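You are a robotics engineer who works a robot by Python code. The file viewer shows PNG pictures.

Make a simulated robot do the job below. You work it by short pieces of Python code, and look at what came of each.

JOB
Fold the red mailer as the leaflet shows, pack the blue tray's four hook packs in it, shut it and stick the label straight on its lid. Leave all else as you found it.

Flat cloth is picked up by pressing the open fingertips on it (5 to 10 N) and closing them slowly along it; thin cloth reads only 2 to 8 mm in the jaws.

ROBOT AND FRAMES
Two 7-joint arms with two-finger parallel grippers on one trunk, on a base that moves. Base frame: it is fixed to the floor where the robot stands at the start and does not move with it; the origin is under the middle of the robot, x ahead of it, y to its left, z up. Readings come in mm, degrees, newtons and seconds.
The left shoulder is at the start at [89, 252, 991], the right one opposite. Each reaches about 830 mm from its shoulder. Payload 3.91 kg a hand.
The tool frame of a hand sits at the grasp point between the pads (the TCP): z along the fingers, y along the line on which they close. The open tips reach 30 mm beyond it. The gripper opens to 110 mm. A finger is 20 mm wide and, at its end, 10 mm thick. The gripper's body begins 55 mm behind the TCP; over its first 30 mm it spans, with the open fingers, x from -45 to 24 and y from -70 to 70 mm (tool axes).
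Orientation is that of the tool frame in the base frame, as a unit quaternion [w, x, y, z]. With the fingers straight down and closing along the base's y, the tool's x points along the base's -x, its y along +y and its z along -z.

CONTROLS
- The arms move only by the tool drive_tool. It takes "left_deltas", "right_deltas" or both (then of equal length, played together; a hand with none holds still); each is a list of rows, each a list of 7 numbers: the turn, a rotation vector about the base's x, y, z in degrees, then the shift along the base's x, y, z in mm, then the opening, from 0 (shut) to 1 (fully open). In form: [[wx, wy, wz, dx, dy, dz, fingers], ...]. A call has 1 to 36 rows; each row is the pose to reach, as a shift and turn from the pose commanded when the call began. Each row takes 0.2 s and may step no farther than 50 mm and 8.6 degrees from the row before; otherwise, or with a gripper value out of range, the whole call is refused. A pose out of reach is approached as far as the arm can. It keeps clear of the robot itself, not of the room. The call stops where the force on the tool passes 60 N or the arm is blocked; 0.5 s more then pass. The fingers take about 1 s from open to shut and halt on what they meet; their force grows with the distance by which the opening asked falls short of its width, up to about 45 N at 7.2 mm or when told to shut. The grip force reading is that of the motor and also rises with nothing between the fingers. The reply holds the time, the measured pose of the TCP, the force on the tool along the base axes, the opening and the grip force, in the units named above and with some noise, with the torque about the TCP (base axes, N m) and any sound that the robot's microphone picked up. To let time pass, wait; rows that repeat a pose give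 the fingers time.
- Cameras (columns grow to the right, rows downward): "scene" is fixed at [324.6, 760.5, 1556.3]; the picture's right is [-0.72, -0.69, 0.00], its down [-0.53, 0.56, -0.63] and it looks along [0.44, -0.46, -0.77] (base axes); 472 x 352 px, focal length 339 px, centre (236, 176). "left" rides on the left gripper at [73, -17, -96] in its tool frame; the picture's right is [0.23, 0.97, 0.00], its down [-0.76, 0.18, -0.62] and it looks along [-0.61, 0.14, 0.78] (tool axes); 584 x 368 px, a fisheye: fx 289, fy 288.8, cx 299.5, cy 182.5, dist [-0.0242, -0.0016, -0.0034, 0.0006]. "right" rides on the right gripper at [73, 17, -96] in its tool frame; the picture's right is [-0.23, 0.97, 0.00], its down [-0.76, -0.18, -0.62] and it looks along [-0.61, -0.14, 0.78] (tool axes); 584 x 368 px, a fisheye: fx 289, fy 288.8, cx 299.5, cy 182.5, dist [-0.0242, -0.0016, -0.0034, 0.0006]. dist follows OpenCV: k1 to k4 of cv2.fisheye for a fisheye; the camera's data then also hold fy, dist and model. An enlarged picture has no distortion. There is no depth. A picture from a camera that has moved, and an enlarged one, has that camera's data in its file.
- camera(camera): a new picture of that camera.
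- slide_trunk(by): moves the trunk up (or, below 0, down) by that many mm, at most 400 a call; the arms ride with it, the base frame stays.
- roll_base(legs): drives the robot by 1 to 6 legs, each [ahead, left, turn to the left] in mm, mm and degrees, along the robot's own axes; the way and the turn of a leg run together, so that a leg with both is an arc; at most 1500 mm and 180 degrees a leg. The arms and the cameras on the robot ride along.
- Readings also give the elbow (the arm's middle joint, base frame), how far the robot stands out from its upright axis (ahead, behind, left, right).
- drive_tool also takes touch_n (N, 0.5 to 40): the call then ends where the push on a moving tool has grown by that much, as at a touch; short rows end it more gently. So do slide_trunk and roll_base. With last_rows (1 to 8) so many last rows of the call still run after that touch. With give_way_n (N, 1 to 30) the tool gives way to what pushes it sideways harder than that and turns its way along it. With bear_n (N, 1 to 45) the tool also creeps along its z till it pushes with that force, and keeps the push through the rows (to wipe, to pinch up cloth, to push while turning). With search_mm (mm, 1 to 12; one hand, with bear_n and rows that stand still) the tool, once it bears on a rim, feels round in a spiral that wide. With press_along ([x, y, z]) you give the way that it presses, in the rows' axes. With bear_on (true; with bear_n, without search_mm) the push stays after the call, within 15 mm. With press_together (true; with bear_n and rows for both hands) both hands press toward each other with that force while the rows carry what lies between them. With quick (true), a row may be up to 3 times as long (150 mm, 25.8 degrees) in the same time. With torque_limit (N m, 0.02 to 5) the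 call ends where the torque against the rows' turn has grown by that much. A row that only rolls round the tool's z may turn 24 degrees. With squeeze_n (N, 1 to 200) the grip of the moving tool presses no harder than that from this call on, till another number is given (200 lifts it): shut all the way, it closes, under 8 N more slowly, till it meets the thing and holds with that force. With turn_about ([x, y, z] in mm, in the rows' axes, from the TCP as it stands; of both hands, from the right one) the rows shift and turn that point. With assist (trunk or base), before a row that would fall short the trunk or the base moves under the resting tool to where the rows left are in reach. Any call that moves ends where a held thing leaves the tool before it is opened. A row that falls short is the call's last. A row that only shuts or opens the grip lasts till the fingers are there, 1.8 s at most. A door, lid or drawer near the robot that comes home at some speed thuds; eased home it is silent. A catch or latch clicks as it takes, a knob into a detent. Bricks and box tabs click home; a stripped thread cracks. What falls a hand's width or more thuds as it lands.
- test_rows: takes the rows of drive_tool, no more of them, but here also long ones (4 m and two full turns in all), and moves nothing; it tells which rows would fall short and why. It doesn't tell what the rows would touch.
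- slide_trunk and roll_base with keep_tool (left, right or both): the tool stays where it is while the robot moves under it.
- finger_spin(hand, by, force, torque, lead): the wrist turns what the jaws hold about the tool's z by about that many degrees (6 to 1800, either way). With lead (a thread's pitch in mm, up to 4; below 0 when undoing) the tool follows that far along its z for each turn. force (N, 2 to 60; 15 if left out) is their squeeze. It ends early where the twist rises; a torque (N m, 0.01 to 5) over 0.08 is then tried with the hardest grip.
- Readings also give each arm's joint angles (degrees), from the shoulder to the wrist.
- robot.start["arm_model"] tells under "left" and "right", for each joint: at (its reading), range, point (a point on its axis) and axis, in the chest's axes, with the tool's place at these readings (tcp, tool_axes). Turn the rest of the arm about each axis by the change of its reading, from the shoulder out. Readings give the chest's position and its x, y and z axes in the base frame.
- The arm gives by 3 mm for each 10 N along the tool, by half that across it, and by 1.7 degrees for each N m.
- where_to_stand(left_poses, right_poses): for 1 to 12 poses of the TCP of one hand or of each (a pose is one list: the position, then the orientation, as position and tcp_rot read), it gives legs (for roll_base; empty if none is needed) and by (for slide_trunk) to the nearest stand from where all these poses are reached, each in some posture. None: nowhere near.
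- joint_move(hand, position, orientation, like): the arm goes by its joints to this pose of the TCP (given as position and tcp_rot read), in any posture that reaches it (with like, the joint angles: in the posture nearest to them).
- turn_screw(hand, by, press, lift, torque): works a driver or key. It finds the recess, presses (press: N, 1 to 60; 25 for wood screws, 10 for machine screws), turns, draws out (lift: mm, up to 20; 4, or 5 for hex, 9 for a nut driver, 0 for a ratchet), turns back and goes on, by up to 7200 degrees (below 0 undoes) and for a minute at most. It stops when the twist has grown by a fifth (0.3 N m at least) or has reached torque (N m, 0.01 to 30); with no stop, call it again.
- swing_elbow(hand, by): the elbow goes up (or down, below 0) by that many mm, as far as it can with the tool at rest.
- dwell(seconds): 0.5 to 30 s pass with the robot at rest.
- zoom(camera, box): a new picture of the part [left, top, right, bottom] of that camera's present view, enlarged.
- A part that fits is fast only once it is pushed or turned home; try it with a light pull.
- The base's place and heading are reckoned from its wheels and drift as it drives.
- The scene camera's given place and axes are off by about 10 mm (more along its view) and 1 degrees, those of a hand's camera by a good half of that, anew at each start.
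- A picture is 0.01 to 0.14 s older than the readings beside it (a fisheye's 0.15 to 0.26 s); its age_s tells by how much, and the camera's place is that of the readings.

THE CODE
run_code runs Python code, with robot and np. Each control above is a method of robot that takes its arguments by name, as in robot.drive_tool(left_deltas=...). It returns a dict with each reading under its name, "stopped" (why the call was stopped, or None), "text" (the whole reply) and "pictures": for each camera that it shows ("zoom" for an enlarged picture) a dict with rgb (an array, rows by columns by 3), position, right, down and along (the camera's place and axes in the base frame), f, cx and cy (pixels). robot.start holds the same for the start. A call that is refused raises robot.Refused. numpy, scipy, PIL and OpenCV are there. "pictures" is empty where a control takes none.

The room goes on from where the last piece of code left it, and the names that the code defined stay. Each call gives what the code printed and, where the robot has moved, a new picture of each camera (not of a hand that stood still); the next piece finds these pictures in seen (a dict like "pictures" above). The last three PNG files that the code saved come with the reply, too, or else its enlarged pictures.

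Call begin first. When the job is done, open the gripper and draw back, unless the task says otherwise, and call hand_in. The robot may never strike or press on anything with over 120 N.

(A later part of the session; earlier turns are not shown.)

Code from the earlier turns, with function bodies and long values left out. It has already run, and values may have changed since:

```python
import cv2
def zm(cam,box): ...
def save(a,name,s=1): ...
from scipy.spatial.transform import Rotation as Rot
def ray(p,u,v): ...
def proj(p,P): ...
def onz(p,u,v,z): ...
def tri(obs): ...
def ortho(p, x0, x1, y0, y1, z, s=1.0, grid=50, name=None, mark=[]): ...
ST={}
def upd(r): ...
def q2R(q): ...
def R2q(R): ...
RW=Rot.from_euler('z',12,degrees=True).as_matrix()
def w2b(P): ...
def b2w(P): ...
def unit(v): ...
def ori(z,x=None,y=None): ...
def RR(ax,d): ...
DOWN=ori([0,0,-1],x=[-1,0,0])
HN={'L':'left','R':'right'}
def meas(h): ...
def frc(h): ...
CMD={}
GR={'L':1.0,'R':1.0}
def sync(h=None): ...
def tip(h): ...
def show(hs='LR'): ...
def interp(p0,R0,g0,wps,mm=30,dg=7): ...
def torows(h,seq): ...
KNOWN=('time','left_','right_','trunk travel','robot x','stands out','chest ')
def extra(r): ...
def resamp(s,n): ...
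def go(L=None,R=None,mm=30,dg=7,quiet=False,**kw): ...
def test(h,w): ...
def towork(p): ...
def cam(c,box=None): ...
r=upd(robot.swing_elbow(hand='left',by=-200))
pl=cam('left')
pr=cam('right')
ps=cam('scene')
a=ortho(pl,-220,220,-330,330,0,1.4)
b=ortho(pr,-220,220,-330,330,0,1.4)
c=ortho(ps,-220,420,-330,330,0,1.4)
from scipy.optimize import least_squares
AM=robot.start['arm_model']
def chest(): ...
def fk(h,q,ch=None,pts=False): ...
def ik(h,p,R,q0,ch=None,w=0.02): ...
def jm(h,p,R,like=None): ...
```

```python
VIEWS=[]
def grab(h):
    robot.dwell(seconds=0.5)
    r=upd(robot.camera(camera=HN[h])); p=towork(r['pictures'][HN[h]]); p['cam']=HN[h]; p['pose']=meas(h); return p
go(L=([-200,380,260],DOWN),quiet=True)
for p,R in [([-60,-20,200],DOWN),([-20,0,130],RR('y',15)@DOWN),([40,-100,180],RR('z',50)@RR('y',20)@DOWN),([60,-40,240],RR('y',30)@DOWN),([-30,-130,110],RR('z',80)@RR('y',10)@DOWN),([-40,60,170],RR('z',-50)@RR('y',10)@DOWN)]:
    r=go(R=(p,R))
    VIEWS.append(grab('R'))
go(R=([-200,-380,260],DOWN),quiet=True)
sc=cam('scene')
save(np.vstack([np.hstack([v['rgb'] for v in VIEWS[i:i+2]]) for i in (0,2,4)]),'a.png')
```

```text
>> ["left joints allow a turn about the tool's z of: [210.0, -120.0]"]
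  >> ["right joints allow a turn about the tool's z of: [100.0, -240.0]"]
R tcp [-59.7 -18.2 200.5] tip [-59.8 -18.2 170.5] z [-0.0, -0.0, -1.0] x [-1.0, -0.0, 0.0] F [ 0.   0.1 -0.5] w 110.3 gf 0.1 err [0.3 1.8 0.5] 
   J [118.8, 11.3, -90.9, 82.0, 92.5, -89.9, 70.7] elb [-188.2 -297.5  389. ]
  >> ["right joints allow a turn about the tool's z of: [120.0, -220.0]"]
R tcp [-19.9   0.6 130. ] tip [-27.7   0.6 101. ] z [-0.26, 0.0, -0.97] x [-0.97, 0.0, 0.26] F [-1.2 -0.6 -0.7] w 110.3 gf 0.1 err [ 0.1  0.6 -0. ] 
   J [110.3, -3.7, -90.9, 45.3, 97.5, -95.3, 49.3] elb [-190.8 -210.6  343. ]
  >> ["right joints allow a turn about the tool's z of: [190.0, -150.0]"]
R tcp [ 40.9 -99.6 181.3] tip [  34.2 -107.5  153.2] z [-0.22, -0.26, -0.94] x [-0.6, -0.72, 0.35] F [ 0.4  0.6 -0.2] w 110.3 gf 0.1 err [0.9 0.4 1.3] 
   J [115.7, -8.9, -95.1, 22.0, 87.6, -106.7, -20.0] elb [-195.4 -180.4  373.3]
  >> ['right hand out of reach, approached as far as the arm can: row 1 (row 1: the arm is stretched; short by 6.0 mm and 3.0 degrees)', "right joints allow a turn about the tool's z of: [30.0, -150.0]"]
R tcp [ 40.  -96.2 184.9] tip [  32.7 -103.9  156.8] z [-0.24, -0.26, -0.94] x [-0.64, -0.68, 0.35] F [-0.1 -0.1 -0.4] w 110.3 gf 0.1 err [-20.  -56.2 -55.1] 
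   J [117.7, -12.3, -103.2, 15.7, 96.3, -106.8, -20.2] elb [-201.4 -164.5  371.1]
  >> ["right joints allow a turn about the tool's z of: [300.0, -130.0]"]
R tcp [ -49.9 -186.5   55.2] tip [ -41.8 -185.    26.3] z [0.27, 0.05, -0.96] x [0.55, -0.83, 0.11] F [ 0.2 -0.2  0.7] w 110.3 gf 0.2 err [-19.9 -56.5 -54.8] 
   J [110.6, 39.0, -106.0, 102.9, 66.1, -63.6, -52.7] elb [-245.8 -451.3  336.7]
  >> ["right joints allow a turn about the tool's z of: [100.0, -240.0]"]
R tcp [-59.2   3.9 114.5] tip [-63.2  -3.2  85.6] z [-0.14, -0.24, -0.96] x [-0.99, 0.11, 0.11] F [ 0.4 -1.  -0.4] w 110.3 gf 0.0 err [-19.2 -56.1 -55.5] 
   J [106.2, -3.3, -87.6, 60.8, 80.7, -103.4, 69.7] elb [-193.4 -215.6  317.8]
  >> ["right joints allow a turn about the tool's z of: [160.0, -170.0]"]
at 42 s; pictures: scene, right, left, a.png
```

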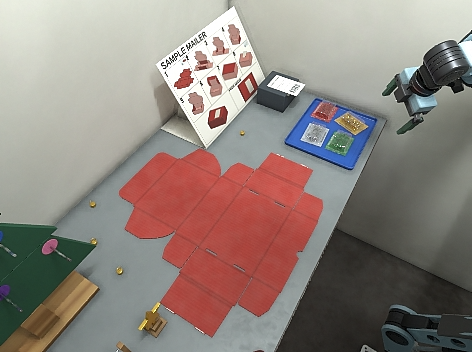

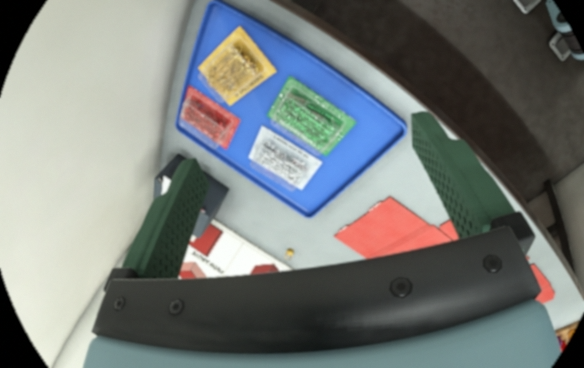

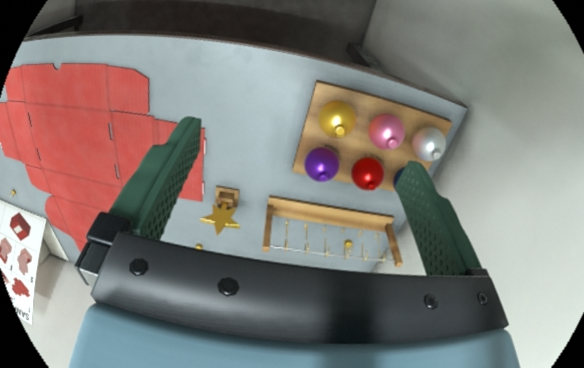

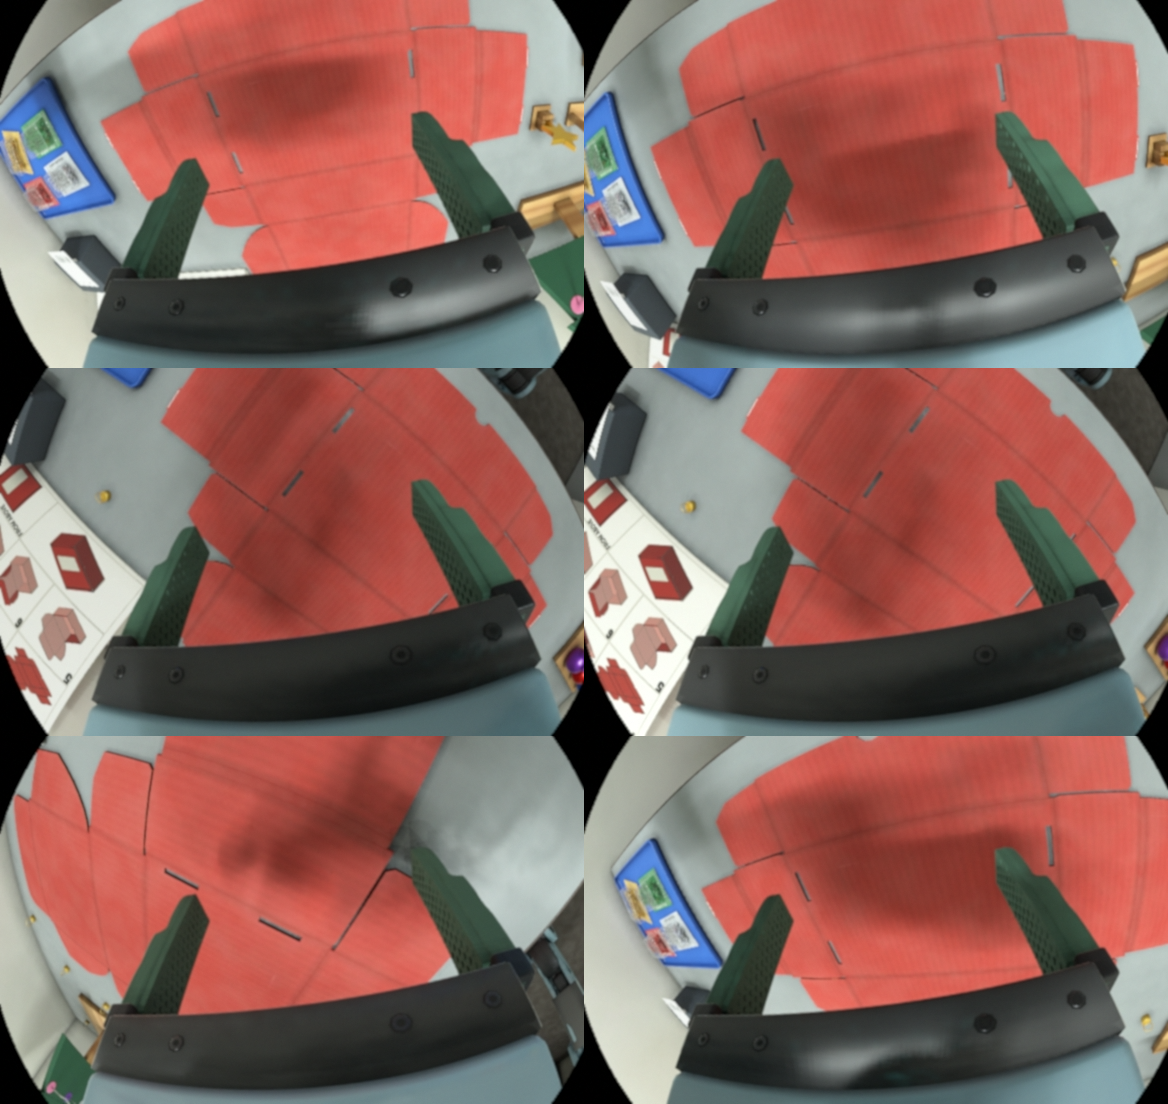

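```python
def extra(r):
    return [l for l in r['text'].split('\n') if not l.startswith(KNOWN) and 'pictures' not in l and 'joints allow' not in l]
class Short(Exception): pass
def go(L=None,R=None,mm=30,dg=7,quiet=False,ok=False,**kw):
    seqs={}
    for h,w in (('L',L),('R',R)):
        if w is not None:
            if isinstance(w,tuple): w=[w]
            seqs[h]=interp(*CMD[h],GR[h],w,mm,dg)
    n=max(len(s) for s in seqs.values())
    seqs={h:resamp(s,n) for h,s in seqs.items()}
    for i in range(0,n,36):
        a={HN[h]+'_deltas':torows(h,s[i:i+36]) for h,s in seqs.items()}
        r=upd(robot.drive_tool(**a,**kw))
        ex=extra(r); short='out of reach' in r['text']
        if ex: print('  >>',ex)
        for h,s in seqs.items():
            e=s[i:i+36][-1]; GR[h]=e[2]
            m=meas(h); off=np.linalg.norm(m[0]-e[0]); ao=np.degrees(Rot.from_matrix(m[1]@e[1].T).magnitude())
            if r['stopped'] or short or 'bear_n' in kw or 'give_way_n' in kw: sync(h)
            elif off>5+0.35*np.linalg.norm(frc(h)) or ao>4: print('OFF',h,off,ao); sync(h); short=True
            else: CMD[h]=(e[0],e[1])
        if r['stopped'] or short:
            if not ok and not (r['stopped'] and 'touch_n' in kw and not short):
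                show(''.join(seqs)); raise Short(str(r['stopped']))
            break
    if not quiet: show(''.join(seqs))
    return r
sync(); go(R=([-200,-380,260],DOWN))
for p,R in [([-60,0,200],DOWN),([-40,0,130],RR('y',10)@DOWN),([0,100,180],RR('z',-50)@RR('y',10)@DOWN),([-30,130,110],RR('z',-80)@RR('y',10)@DOWN),([-80,-20,170],RR('z',40)@DOWN)]:
    r=go(L=(p,R))
    VIEWS.append(grab('L'))
go(L=([-200,380,260],DOWN),quiet=True)
save(np.vstack([np.hstack([v['rgb'] for v in VIEWS[i:i+2]]) for i in (6,8)]),'a.png')
```

```text
R tcp [-201.9 -379.7  260.3] tip [-201.9 -379.8  230.3] z [-0.0, -0.0, -1.0] x [-1.0, 0.0, 0.0] F [-0.9  0.5 -0.3] w 110.3 gf 0.1 err [-1.9  0.3  0.3] 
   J [127.7, 78.4, -88.0, 125.2, 99.4, -99.5, 47.7] elb [-427.5 -582.6  395.9]
L tcp [-59.6  -2.2 197.8] tip [-59.5  -2.1 167.8] z [0.0, 0.0, -1.0] x [-1.0, -0.0, -0.0] F [-0.5 -0.2  0.2] w 110.1 gf 0.1 err [ 0.4 -2.2 -2.2] 
   J [122.1, 11.5, -94.6, 82.7, 95.5, -87.2, 70.8] elb [-189.7  277.9  399.3]
L tcp [-39.2   0.3 128.1] tip [-44.4   0.2  98.5] z [-0.17, -0.0, -0.99] x [-0.99, 0.0, 0.17] F [-0.4  1.   0.2] w 110.1 gf 0.0 err [ 0.8  0.3 -1.9] 
   J [113.2, 6.3, -95.9, 65.9, 98.2, -88.0, 59.0] elb [-185.5  250.3  353.4]
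L tcp [  1.9  99.1 178.1] tip [ -1.3 102.9 148.5] z [-0.11, 0.13, -0.99] x [-0.64, 0.75, 0.17] F [ 0.1 -0.4 -0.5] w 110.1 gf 0.0 err [ 1.9 -0.9 -1.9] 
   J [118.3, 14.9, -95.5, 67.3, 94.0, -95.8, 2.2] elb [-194.3  297.8  381.7]
L tcp [-29.6 128.2 108.9] tip [-30.4 133.2  79.3] z [-0.03, 0.17, -0.99] x [-0.17, 0.97, 0.17] F [1.1 0.3 0.8] w 110.1 gf 0.1 err [ 0.4 -1.8 -1.1] 
   J [114.7, 22.7, -100.5, 82.5, 86.1, -87.6, -19.7] elb [-201.   343.2  355.9]
L tcp [-79.4 -20.9 168.6] tip [-79.3 -20.6 138.6] z [0.0, 0.01, -1.0] x [-0.76, -0.65, -0.01] F [ 0.2  0.8 -0.1] w 110.1 gf 0.0 err [ 0.6 -0.9 -1.4] 
   J [118.2, 9.6, -94.1, 85.0, 91.5, -86.5, 115.6] elb [-185.6  265.8  377.4]
at 62 s; pictures: scene, right, a.png
```

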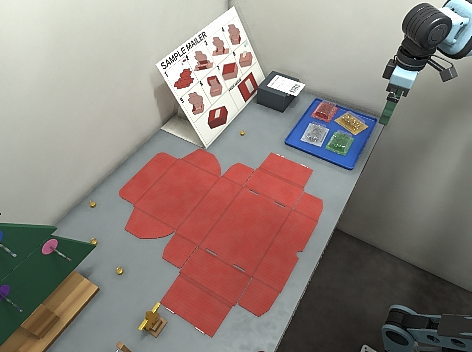

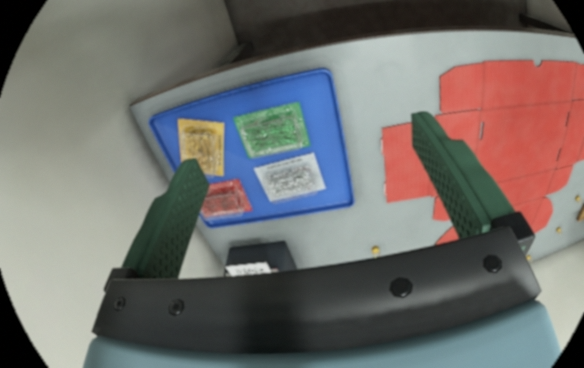

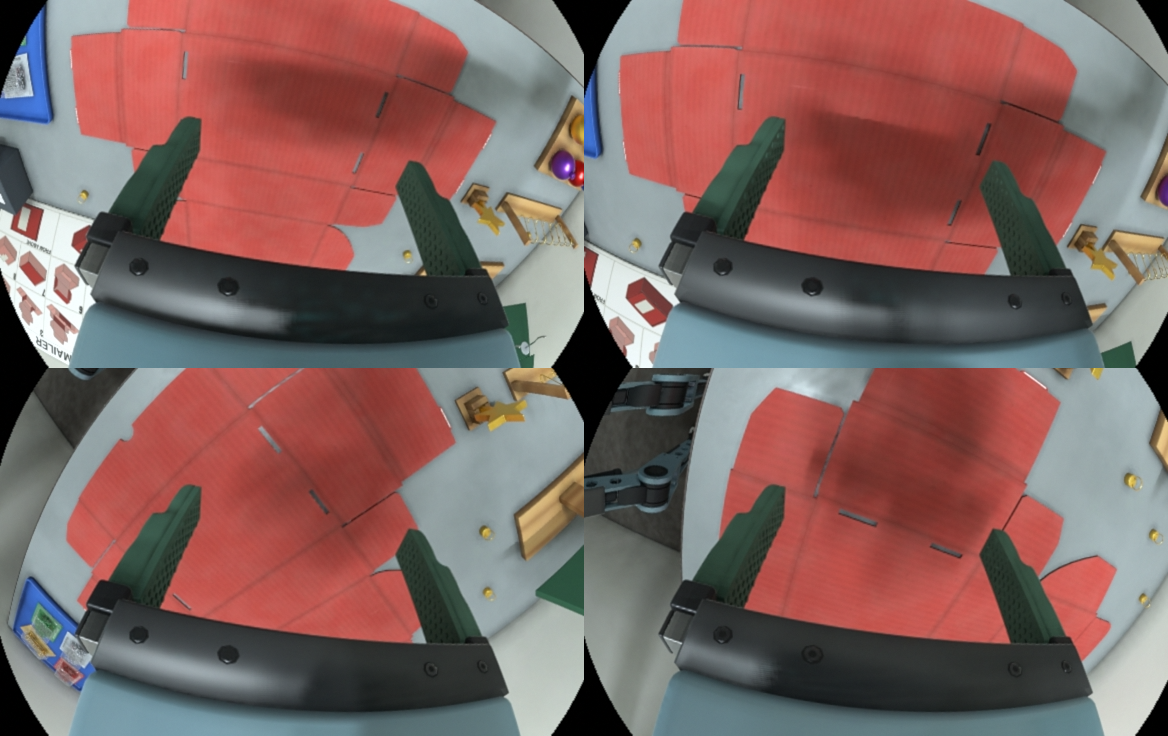

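```python
def mosaic(pics,x0,x1,y0,y1,z,s):
    xs=np.arange(x1,x0,-1/s); ys=np.arange(y1,y0,-1/s)
    Y,X=np.meshgrid(ys,xs); P=np.stack([X,Y,np.full_like(X,z)],-1)
    acc=np.zeros(X.shape+(3,)); W=np.zeros(X.shape)
    for p in pics:
        uv=proj(p,P).astype(np.float32); H,Wd=p['rgb'].shape[:2]
        w=np.clip(np.minimum(np.minimum(uv[...,0],Wd-1-uv[...,0]),np.minimum(uv[...,1],H-1-uv[...,1])),0,30)
        im=cv2.remap(np.ascontiguousarray(p['rgb']),uv[...,0],uv[...,1],cv2.INTER_CUBIC)
        acc+=im*w[...,None]; W+=w
    return (acc/np.maximum(W,1e-6)[...,None]).astype(np.uint8)
SZ=[cam('scene',[u,v,u+100,v+75]) for u in (80,160,240) for v in (130,180,230,277)]
REF=mosaic(SZ,-200,420,-320,320,1,2.0)
def gridim(im,x1,y1,s,grid=50):
    im=im.copy(); ov=im.copy()
    for x in range(int(x1//grid*grid),int(x1-im.shape[0]/s),-grid):
        r=int(round((x1-x)*s)); cv2.line(ov,(0,r),(im.shape[1],r),(0,255,255),1)
        for q in(im,ov): cv2.putText(q,str(x),(2,r-2),0,0.4,(0,0,0),1)
    for y in range(int(y1//grid*grid),int(y1-im.shape[1]/s),-grid):
        c=int(round((y1-y)*s)); cv2.line(ov,(c,0),(c,im.shape[0]),(0,255,255),1)
        for q in(im,ov): cv2.putText(q,str(y),(c+2,12),0,0.4,(0,0,0),1)
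    return cv2.addWeighted(im,0.8,ov,0.2,0)
save(gridim(REF,420,320,2),'a.png')
```

```text
at 62 s; pictures: a.png
```

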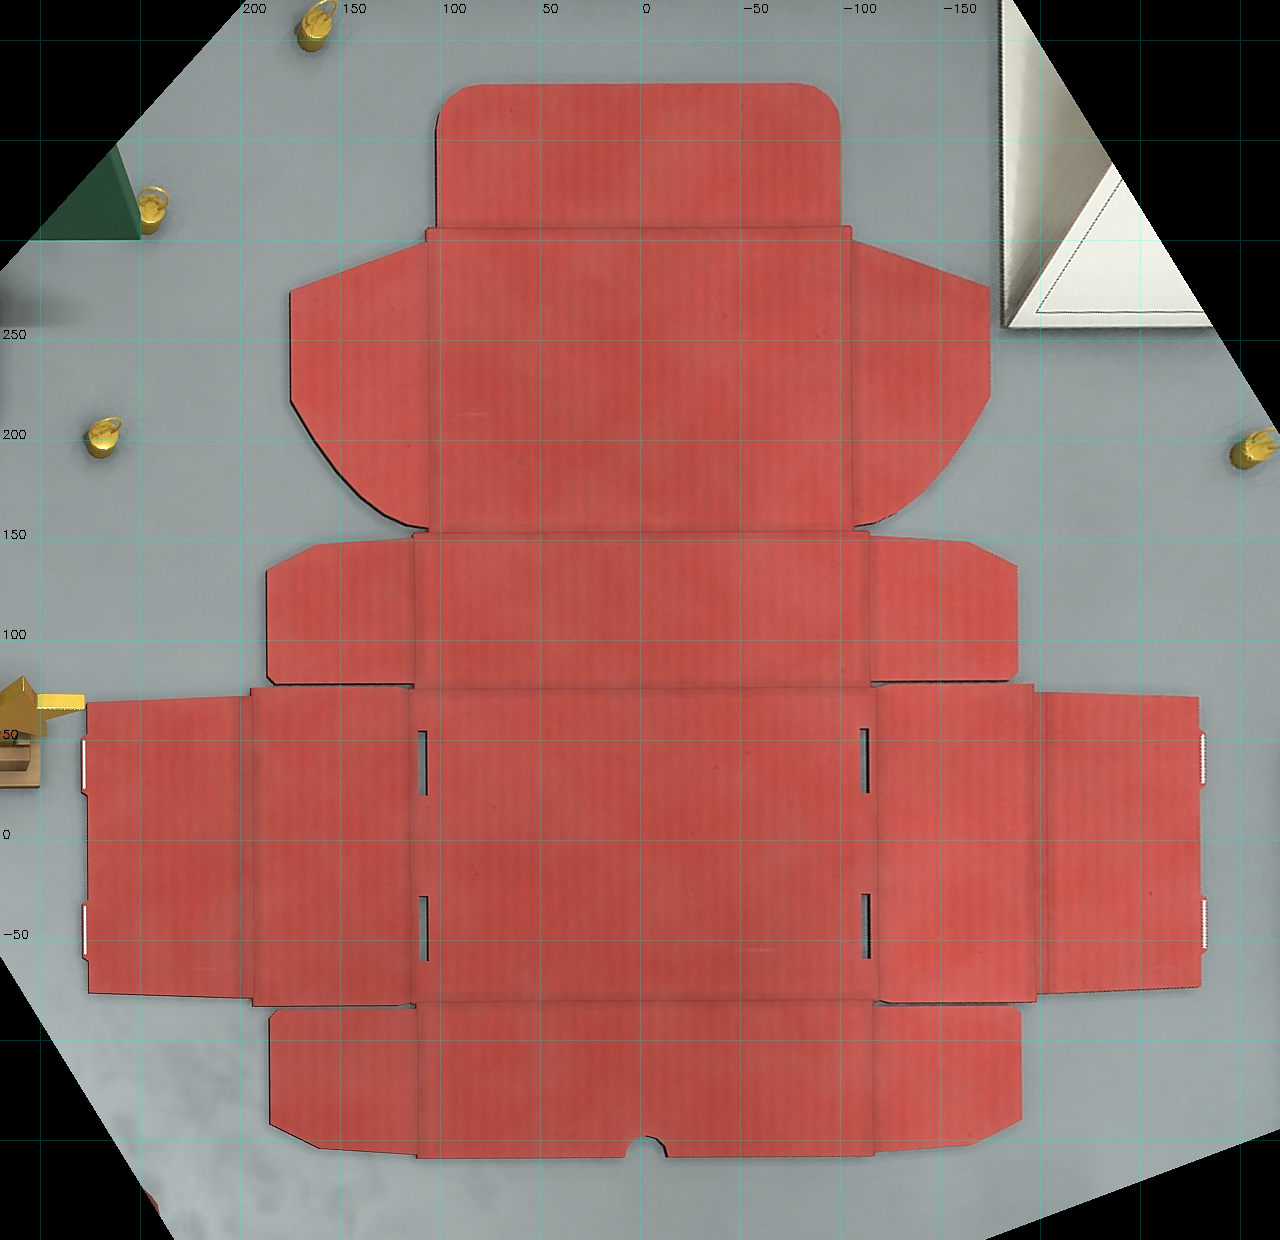

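```python
def red(im):
    im=im.astype(np.float32); return np.clip(((im[...,0]-im[...,1])/(im.sum(-1)+30)-0.02)/0.2,0,1)
FE=[(423,763),(423,928),(865,761),(866,926),(645,1145),(88,703),(89,993),(1199,697),(1201,987),(267,570),(1017,565),(270,1124),(1021,1119),(265,685),(1020,683),(268,1005),(1024,1003),(415,530),(868,528),(290,291),(990,288),(450,95),(828,93),(427,238),(852,238)]
FW=np.array([[420-v/2,320-u/2,1] for u,v in FE])
RREF=cv2.GaussianBlur(red(REF),(0,0),1.5)
OBS=[]
for vi,p in enumerate(VIEWS):
    for fi,(u,v) in enumerate(FE):
        c=FW[fi]+[9,-9,0]; uv=proj(p,c)
        if not(12<uv[0]<572 and 12<uv[1]<260): continue
        if np.linalg.norm(c-p['position'])>430: continue
        T=RREF[v-40:v+41,u-40:u+41]
        raw=ortho(p,c[0]-34,c[0]+34,c[1]-34,c[1]+34,1,2,0); I=red(raw)
        m=cv2.matchTemplate(I,T,cv2.TM_CCOEFF_NORMED); _,mx,_,loc=cv2.minMaxLoc(m)
        pt=raw[loc[1]:loc[1]+81,loc[0]:loc[0]+81].astype(int)
        if mx<0.8 or ((pt[...,1]>pt[...,0]+15)&(pt.sum(-1)<330)).mean()>0.01 or (pt.sum(-1)<60).mean()>0.01: continue
        P=np.array([c[0]+34-(loc[1]+40)/2,c[1]+34-(loc[0]+40)/2,1]); OBS.append((vi,fi,proj(p,P),mx))
print(len(OBS),[sum(o[0]==i for o in OBS) for i in range(len(VIEWS))])
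def corr(p,x):
    q=dict(p); M=np.stack([p['right'],p['down'],p['along']],1); M2=M@Rot.from_rotvec(np.radians(x[3:6])).as_matrix()
    q['position']=p['position']+M@x[:3]; q['right'],q['down'],q['along']=M2.T; return q
suv=proj(sc,FW)
def res(x):
    C={'left':x[:6],'right':x[6:12],'scene':x[12:18]}; z=x[18]; P=np.c_[x[19:].reshape(-1,2),np.full(len(FW),z)]
    V=[corr(p,C[p['cam']]) for p in VIEWS]
    e=[(proj(V[vi],P[fi])-uv)/0.7 for vi,fi,uv,_ in OBS]
    return np.r_[np.ravel(e),(proj(corr(sc,C['scene']),P)-suv).ravel()/0.15,x[:3]/5,x[3:6]/.6,x[6:9]/5,x[9:12]/.6,x[12:15]/15,x[15:18]/1]
s=least_squares(res,np.r_[np.zeros(18),1,FW[:,:2].ravel()],loss='soft_l1')
x=s.x; np.set_printoptions(precision=2,suppress=True)
print(x[:6],x[6:12],x[12:18],x[18],np.sqrt(np.mean((s.fun[:2*len(OBS)]*.7)**2)))
print(x[19:].reshape(-1,2)); np.set_printoptions(precision=1,suppress=True)
```

```text
83 [8, 9, 7, 7, 3, 8, 9, 10, 7, 7, 8]
[-2.57 -4.84 -3.29 -0.01 -0.13  0.36] [ 0.61 -3.41  3.18  0.2  -0.62  0.21] [-7.17 -4.74  2.33  0.34  0.61  0.58] -5.297886288498855 0.5690330760994954
[[  47.22   95.53]
 [ -36.65   96.64]
 [  45.   -129.15]
 [ -38.14 -128.5 ]
 [-147.81  -14.23]
 [  79.76  264.84]
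 [ -66.8   266.45]
 [  75.71 -299.39]
 [ -71.   -298.59]
 [ 145.98  173.24]
 [ 144.03 -207.96]
 [-134.33  175.87]
 [-136.99 -206.22]
 [  87.76  174.87]
 [  83.89 -208.47]
 [ -74.2   176.01]
 [ -78.17 -208.24]
 [ 165.25   97.61]
 [ 163.58 -133.03]
 [ 287.09  159.43]
 [ 284.84 -196.59]
 [ 385.63   76.66]
 [ 384.74 -115.59]
 [ 313.24   89.43]
 [ 311.11 -126.98]]
at 62 s; pictures: none, as the robot has not moved
```

```python
CAL={'left':x[:6].copy(),'right':x[6:12].copy(),'scene':x[12:18].copy()}
def touch(h,d,n=2.5,mm=2,**kw):
    p,R=CMD[h]; r=go(**{h:(p+np.asarray(d,float),R)},mm=mm,touch_n=n,quiet=True,**kw)
    upd(robot.dwell(seconds=0.6)); sync(h); print(h,'touch' if r['stopped'] else 'NO touch','tip',tip(h),'F',frc(h)); return r
def rel(h,d,g=None,**kw):
    p,R=CMD[h]; return go(**{h:(p+np.asarray(d,float),R,g)},**kw)
go(R=[([-140,-260,120],DOWN,0),([-140,-260,45],DOWN,0)])
touch('R',[0,0,-30])
rel('R',[0,0,25],quiet=True)
go(R=([-120,-100,45],DOWN,0))
touch('R',[0,0,-30])
rel('R',[0,0,25],quiet=True)
go(R=([-30,-40,45],DOWN,0))
touch('R',[0,0,-30])
```

```text
R tcp [-140.8 -259.6   44.7] tip [-140.9 -259.8   14.7] z [-0.0, -0.01, -1.0] x [-1.0, 0.0, 0.0] F [-0.6 -0.7 -0.1] w 0.1 gf 34.6 err [-0.8  0.4 -0.3] 
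   J [105.3, 52.1, -101.7, 112.5, 75.4, -74.3, 63.3] elb [-299.  -505.6  328.3]
  >> ["stopped in row 12 (right hand): the force on the tool changed by as much as was asked; the commanded pose now lies on the row's line, as far along as the tool got"]
R touch tip [-139.7 -260.7   -5.2] F [-0.  -0.1 -0.6]
R tcp [-121.1  -99.7   46.6] tip [-121.   -99.7   16.6] z [0.0, -0.0, -1.0] x [-1.0, 0.0, -0.0] F [ 0.  -0.4  0. ] w 0.1 gf 34.8 err [-1.1  0.3  1.6] 
   J [103.2, 26.5, -98.3, 100.9, 75.4, -78.7, 77.0] elb [-218.4 -384.   305.2]
  >> ["stopped in row 11 (right hand): the force on the tool changed by as much as was asked; the commanded pose now lies on the row's line, as far along as the tool got"]
R touch tip [-121.1  -98.4   -2. ] F [ 0.2 -0.5  0.1]
R tcp [-30.4 -41.2  45.7] tip [-30.6 -41.3  15.7] z [-0.01, -0.0, -1.0] x [-1.0, -0.0, 0.01] F [-0.9  0.5  0.7] w 0.1 gf 35.0 err [-0.4 -1.2  0.7] 
   J [103.0, 9.9, -94.8, 70.0, 80.3, -79.3, 61.4] elb [-193.4 -292.1  300.3]
  >> ["stopped in row 11 (right hand): the force on the tool changed by as much as was asked; the commanded pose now lies on the row's line, as far along as the tool got"]
R touch tip [-30.4 -41.9  -1. ] F [-0.8  0.8 -0.7]
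at 78 s; pictures: scene, right
```

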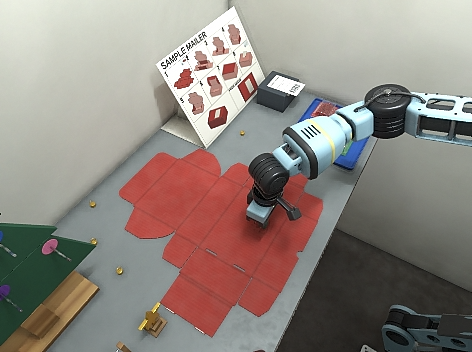

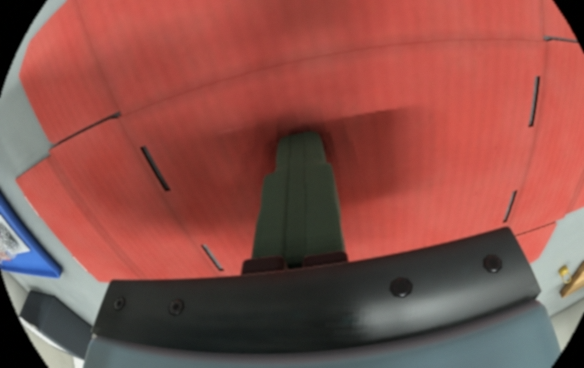

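```python
def probe(h,d=(0,0,-1),step=0.8,nmax=14,fmax=6):
    d=unit(d); out=[]
    for i in range(nmax):
        p,R=CMD[h]; p=p+d*step
        go(**{h:[(p,R)]*3},quiet=True); f=-frc(h)@d
        out.append((tip(h)@d,f))
        if f>fmax: break
    print([(round(a,1),round(b,1)) for a,b in out]); return out
probe('R'); rel('R',[0,0,25],quiet=True)
go(R=([-140,-260,40],DOWN,0),quiet=True); go(R=([-140,-260,27],DOWN,0),quiet=True)
probe('R'); rel('R',[0,0,60])
```

```text
[(np.float64(1.0), np.float64(2.4)), (np.float64(1.0), np.float64(4.8)), (np.float64(1.1), np.float64(7.5))]
[(np.float64(4.4), np.float64(0.6)), (np.float64(4.4), np.float64(-0.4)), (np.float64(4.4), np.float64(3.0)), (np.float64(4.4), np.float64(3.7)), (np.float64(4.4), np.float64(6.9))]
R tcp [-139.  -258.6   82.1] tip [-139.  -258.6   52.1] z [-0.0, -0.0, -1.0] x [-1.0, -0.0, 0.0] F [-0.4 -0.6  0. ] w 0.1 gf 34.7 err [ 1.   1.4 -0.9] 
   J [104.3, 53.7, -94.6, 114.8, 77.6, -80.2, 62.4] elb [-305.4 -512.9  329.9]
at 88 s; pictures: scene, right
```

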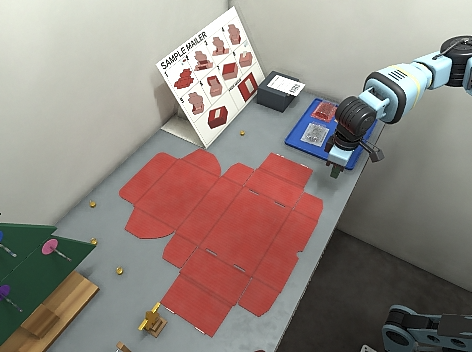

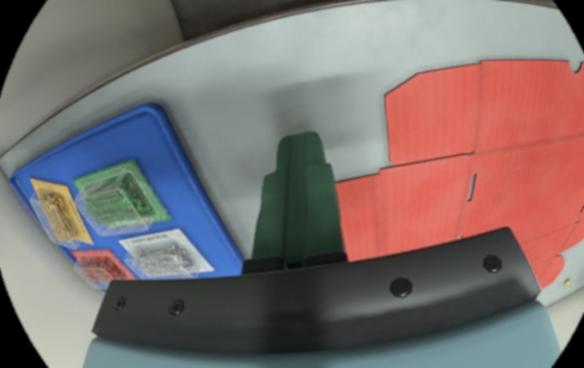

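```python
go(R=([-100,-60,110],DOWN,0.5))
go(L=([-130,110,110],ori([0.1,-1,-0.35],x=[0,0,1]),1))
def cam(c,box=None):
    if box is None: r=robot.camera(camera=c); p=r['pictures'][c]
    else: r=robot.zoom(camera=c,box=[int(b) for b in box]); p=r['pictures']['zoom']
    q=corr(towork(p),CAL[c]); q['cam']=c; return q
def look(c,P,half=50,name=None,s=1):
    p=cam(c); u,v=proj(p,P); H,W=p['rgb'].shape[:2]; hw=half*W/H
    u=min(max(u,hw),W-hw); v=min(max(v,half),H-half)
    z=cam(c,[u-hw,v-half,u+hw,v+half])
    if name: save(z['rgb'],name,s)
    return z
z1=look('left',meas('R')[0]+[0,0,20],80,'a.png',2)
z2=look('scene',meas('R')[0]+[0,0,50],50,'b.png',2)
```

```text
R tcp [-99.8 -60.  108.3] tip [-99.9 -60.1  78.3] z [-0.0, -0.01, -1.0] x [-1.0, 0.0, 0.0] F [-0.3 -1.3 -0.5] w 55.1 gf 0.1 err [ 0.2  0.  -1.7] 
   J [108.1, 20.2, -92.8, 95.9, 81.8, -85.4, 76.3] elb [-200.6 -345.4  329.1]
L tcp [-130.3  108.5  107.5] tip [-127.4   80.3   97.4] z [0.1, -0.94, -0.34] x [0.04, -0.33, 0.94] F [-0.3 -0.4  0.1] w 110.1 gf 0.1 err [-0.3 -1.5 -2.5] 
   J [85.2, 57.0, -86.9, 107.5, 145.3, -29.3, 91.6] elb [-342.7  503.2  272. ]
at 94 s; pictures: scene, right, left, a.png, b.png
```

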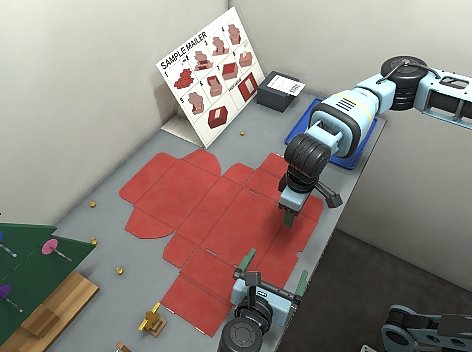

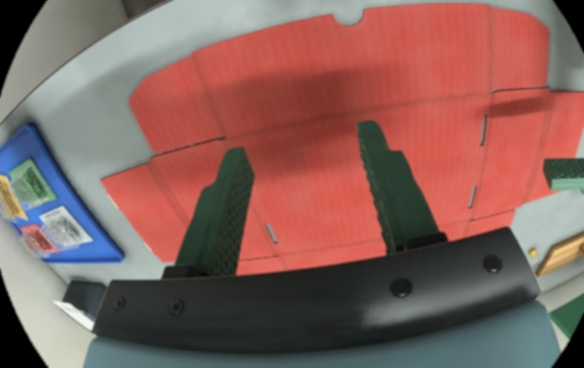

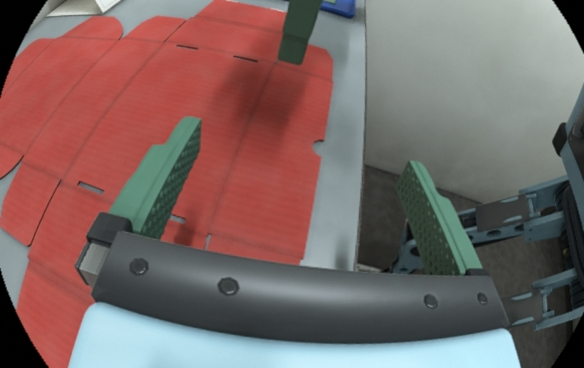

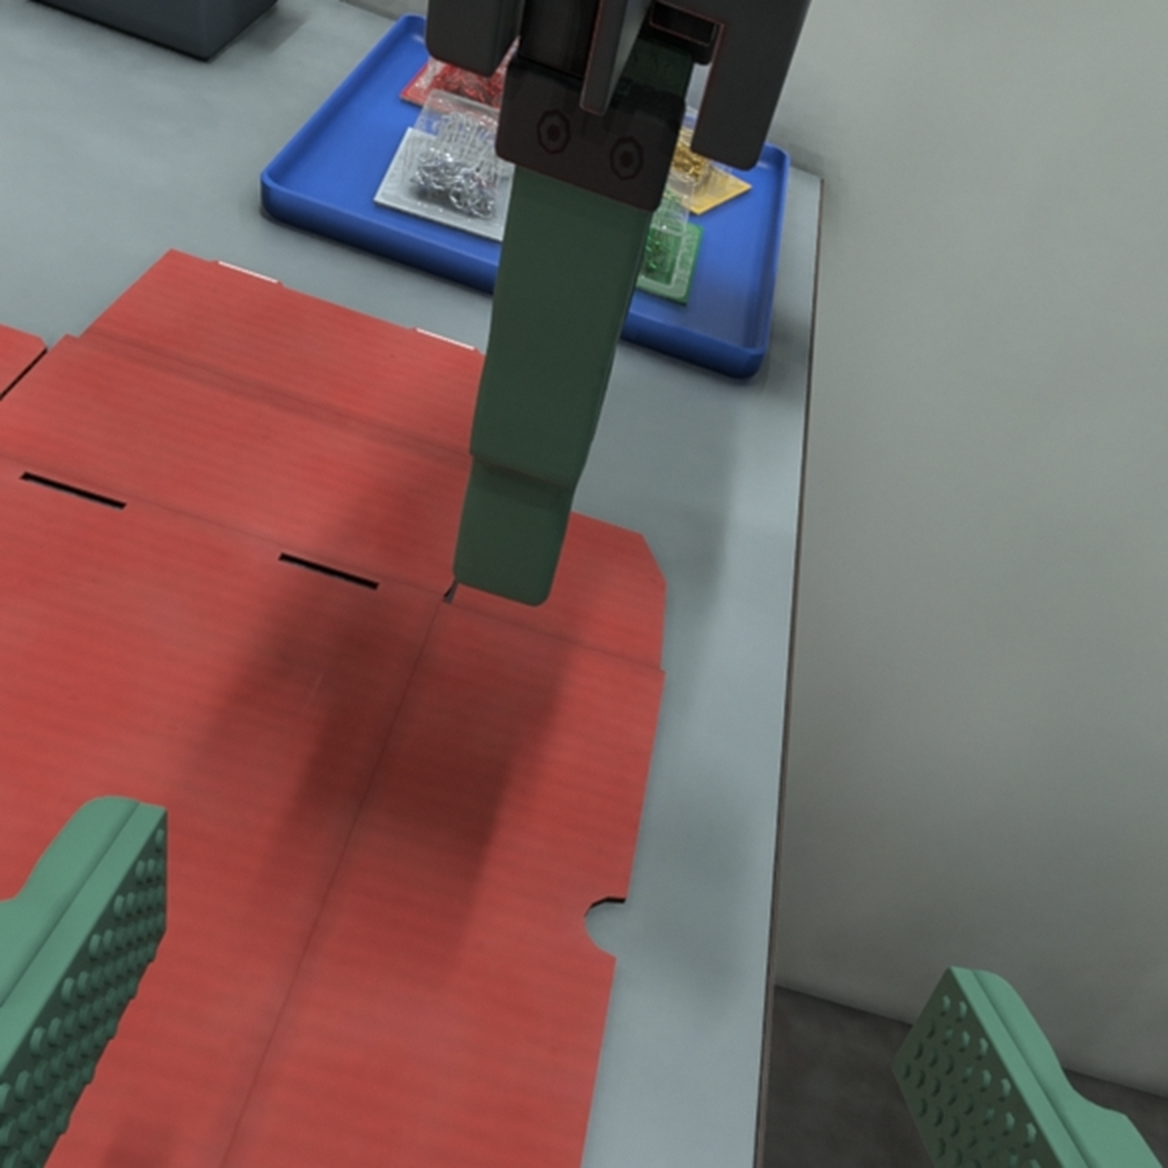

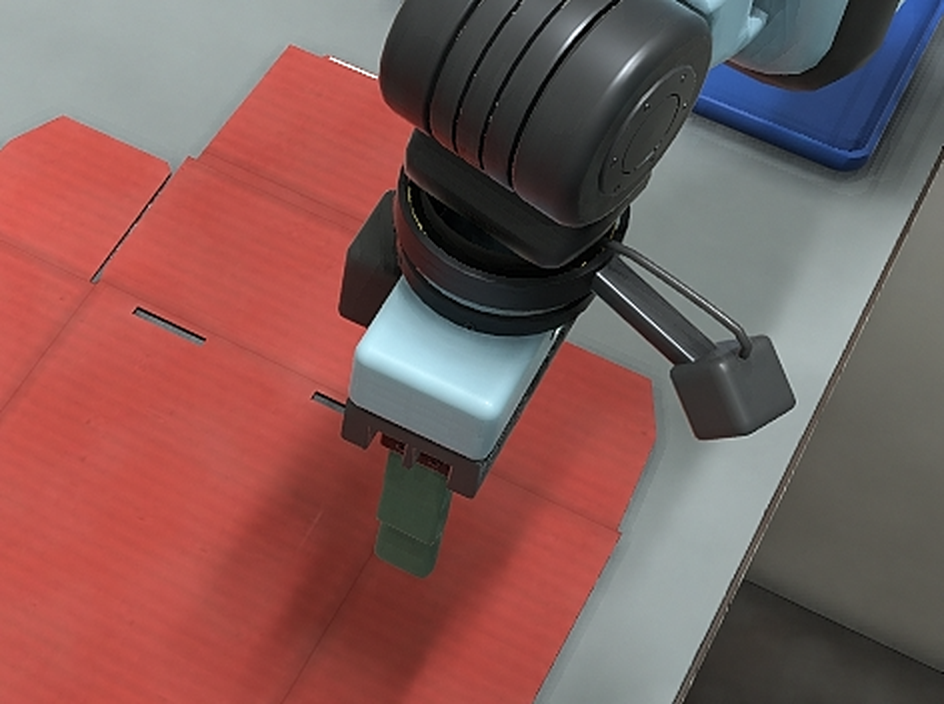

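```python
rel('R',[0,0,0],1.0,quiet=True); rel('R',[0,0,0],1.0,quiet=True); upd(robot.dwell(seconds=1))
FZ={}
for h in 'LR':
    z=towork(robot.zoom(camera=HN[h],box=[160,80,460,230])['pictures']['zoom']); z['cam']=HN[h]; FZ[h]=(z,meas(h),ST[HN[h]+'_width'])
    im=cv2.resize(z['rgb'],None,fx=2,fy=2,interpolation=cv2.INTER_CUBIC)
    p,R=meas(h)
    for sx in(-10,10):
        for sy in(-1,1):
            P=p+R@[sx,sy*FZ[h][2]/2,30]
            u,v=proj(corr(z,CAL[HN[h]]),P)*2+.5; cv2.circle(im,(int(u),int(v)),2,(255,255,0),-1)
            u,v=proj(z,P)*2+.5; cv2.circle(im,(int(u),int(v)),2,(0,0,255),-1)
    save(im,h+'.png')
```

```text
at 96 s; pictures: scene, right, L.png, R.png
```

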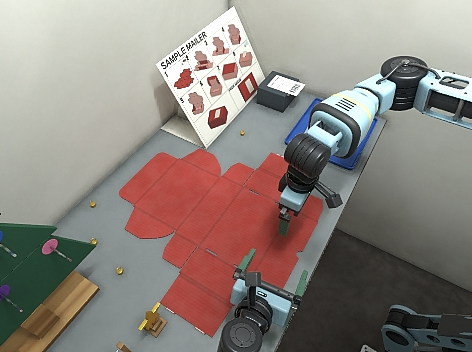

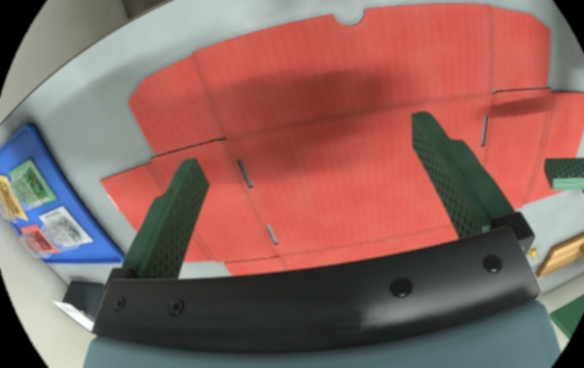

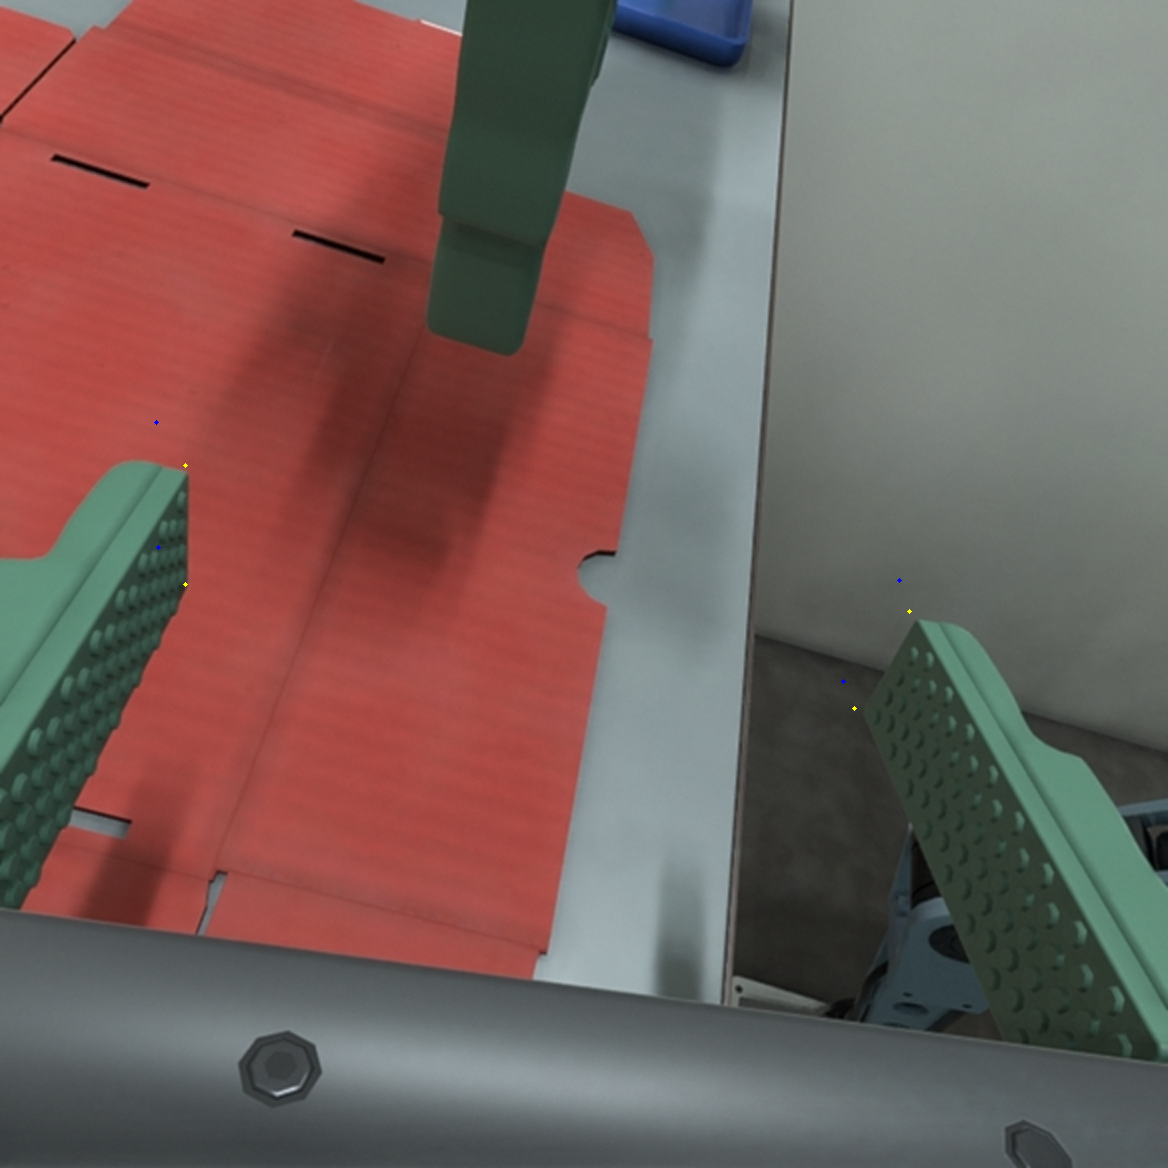

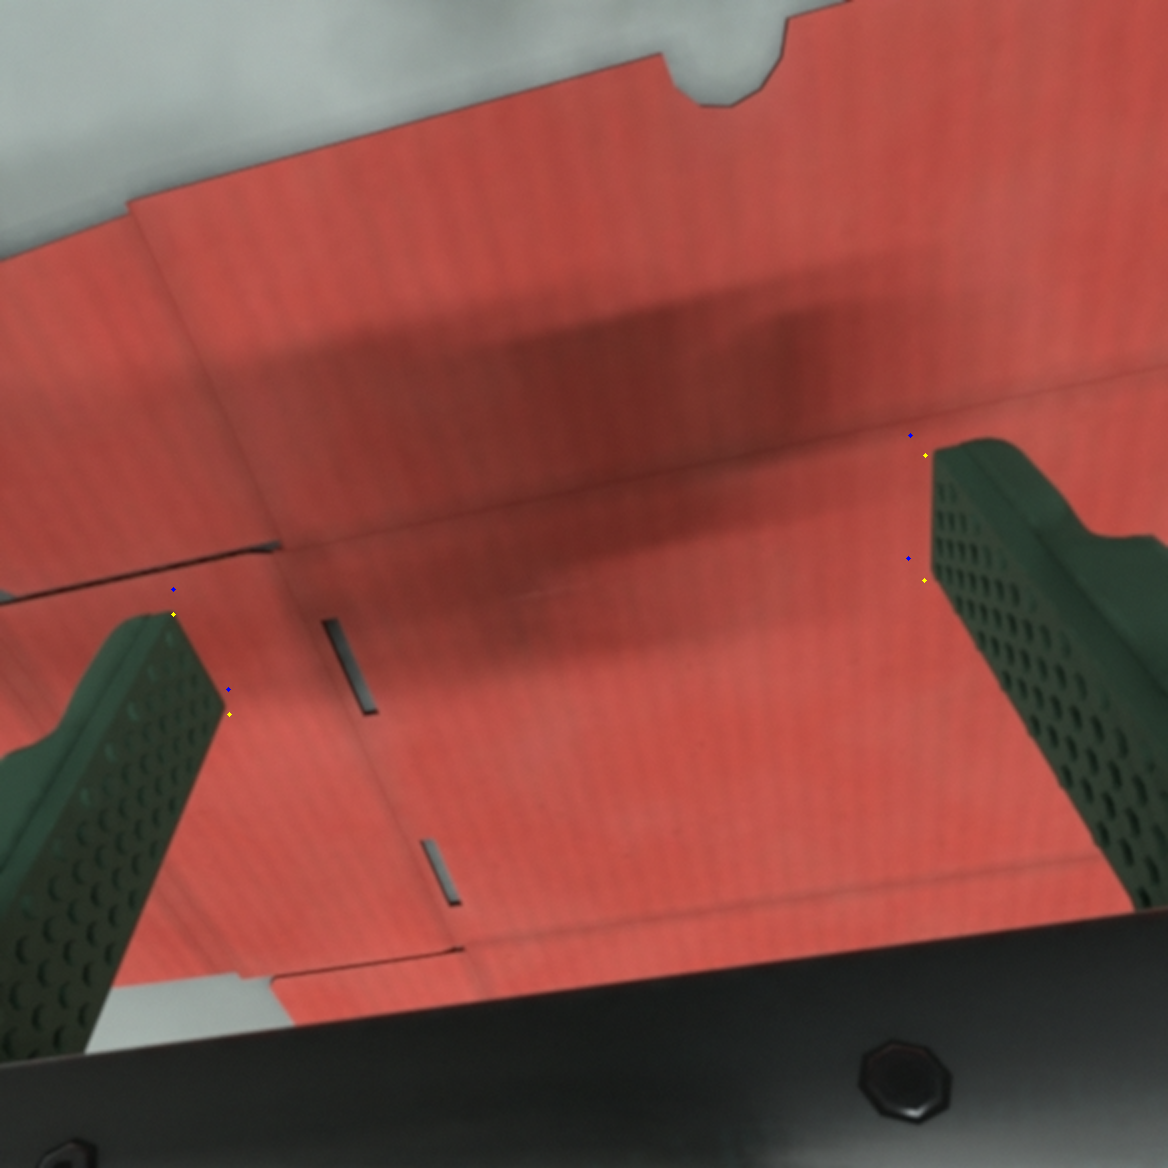

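```python
FC={'L':[((10,-1),(187,472)),((-10,-1),(188,583)),((10,1),(918,620)),((-10,1),(862,710))],'R':[((10,-1),(172,611)),((-10,-1),(225,708)),((10,1),(934,451)),((-10,1),(931,573))]}
def res2(x):
    e=list(res(x[:-2])); e.append((x[18]+2.3)/0.3)
    for h,c in(('L',x[:6]),('R',x[6:12])):
        z,(p,R),w=FZ[h]; zc=corr(z,c)
        for (sx,sy),uv in FC[h]:
            e+=list((proj(zc,p+R@[sx*x[-1]/10,sy*(w/2+x[-2]),30])*2+.5-uv)/2.0)
    return np.array(e)
s=least_squares(res2,np.r_[s.x,0.5,10],loss='soft_l1'); x=s.x
np.set_printoptions(precision=2,suppress=True)
print(x[:6],x[6:12],x[12:18],x[18],x[-2:],np.sqrt(np.mean((s.fun[:2*len(OBS)]*.7)**2)),s.fun[-16:])
CAL={'left':x[:6].copy(),'right':x[6:12].copy(),'scene':x[12:18].copy()}
PF=x[19:-2].reshape(-1,2); print(PF[:9]); np.set_printoptions(precision=1,suppress=True)
SZc=[corr(p,CAL['scene']) for p in SZ]
c=PF[:4].mean(0); print(c, np.degrees(np.arctan2(*( (PF[0]+PF[1]-PF[2]-PF[3])*[-1,1]))))
REF=mosaic(SZc,c[0]-200,c[0]+420,c[1]-320,c[1]+320,-2.3,2.0); save(gridim(REF,420,320,2),'a.png')
```

```text
[-4.12 -5.99 -5.66 -0.38  0.14  0.24] [ 0.15 -2.34  1.55  0.25 -0.55  0.04] [-3.92 -8.26 -0.85  0.2   0.39  0.47] -3.5133743287362913 [1.39 9.7 ] 0.6155892823228886 [ 0.11 -0.95 -0.79  0.34 -1.02 -0.99  0.29 -0.28  0.01  0.35  0.39 -0.14
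  0.02  0.59  0.31 -0.14]
[[  46.92   95.72]
 [ -37.21   96.59]
 [  45.23 -129.09]
 [ -38.1  -128.69]
 [-148.11  -14.9 ]
 [  78.95  265.55]
 [ -68.04  266.59]
 [  76.53 -299.16]
 [ -70.39 -298.66]]
[  4.2 -16.4] -0.3268031728472663
at 96 s; pictures: a.png
```

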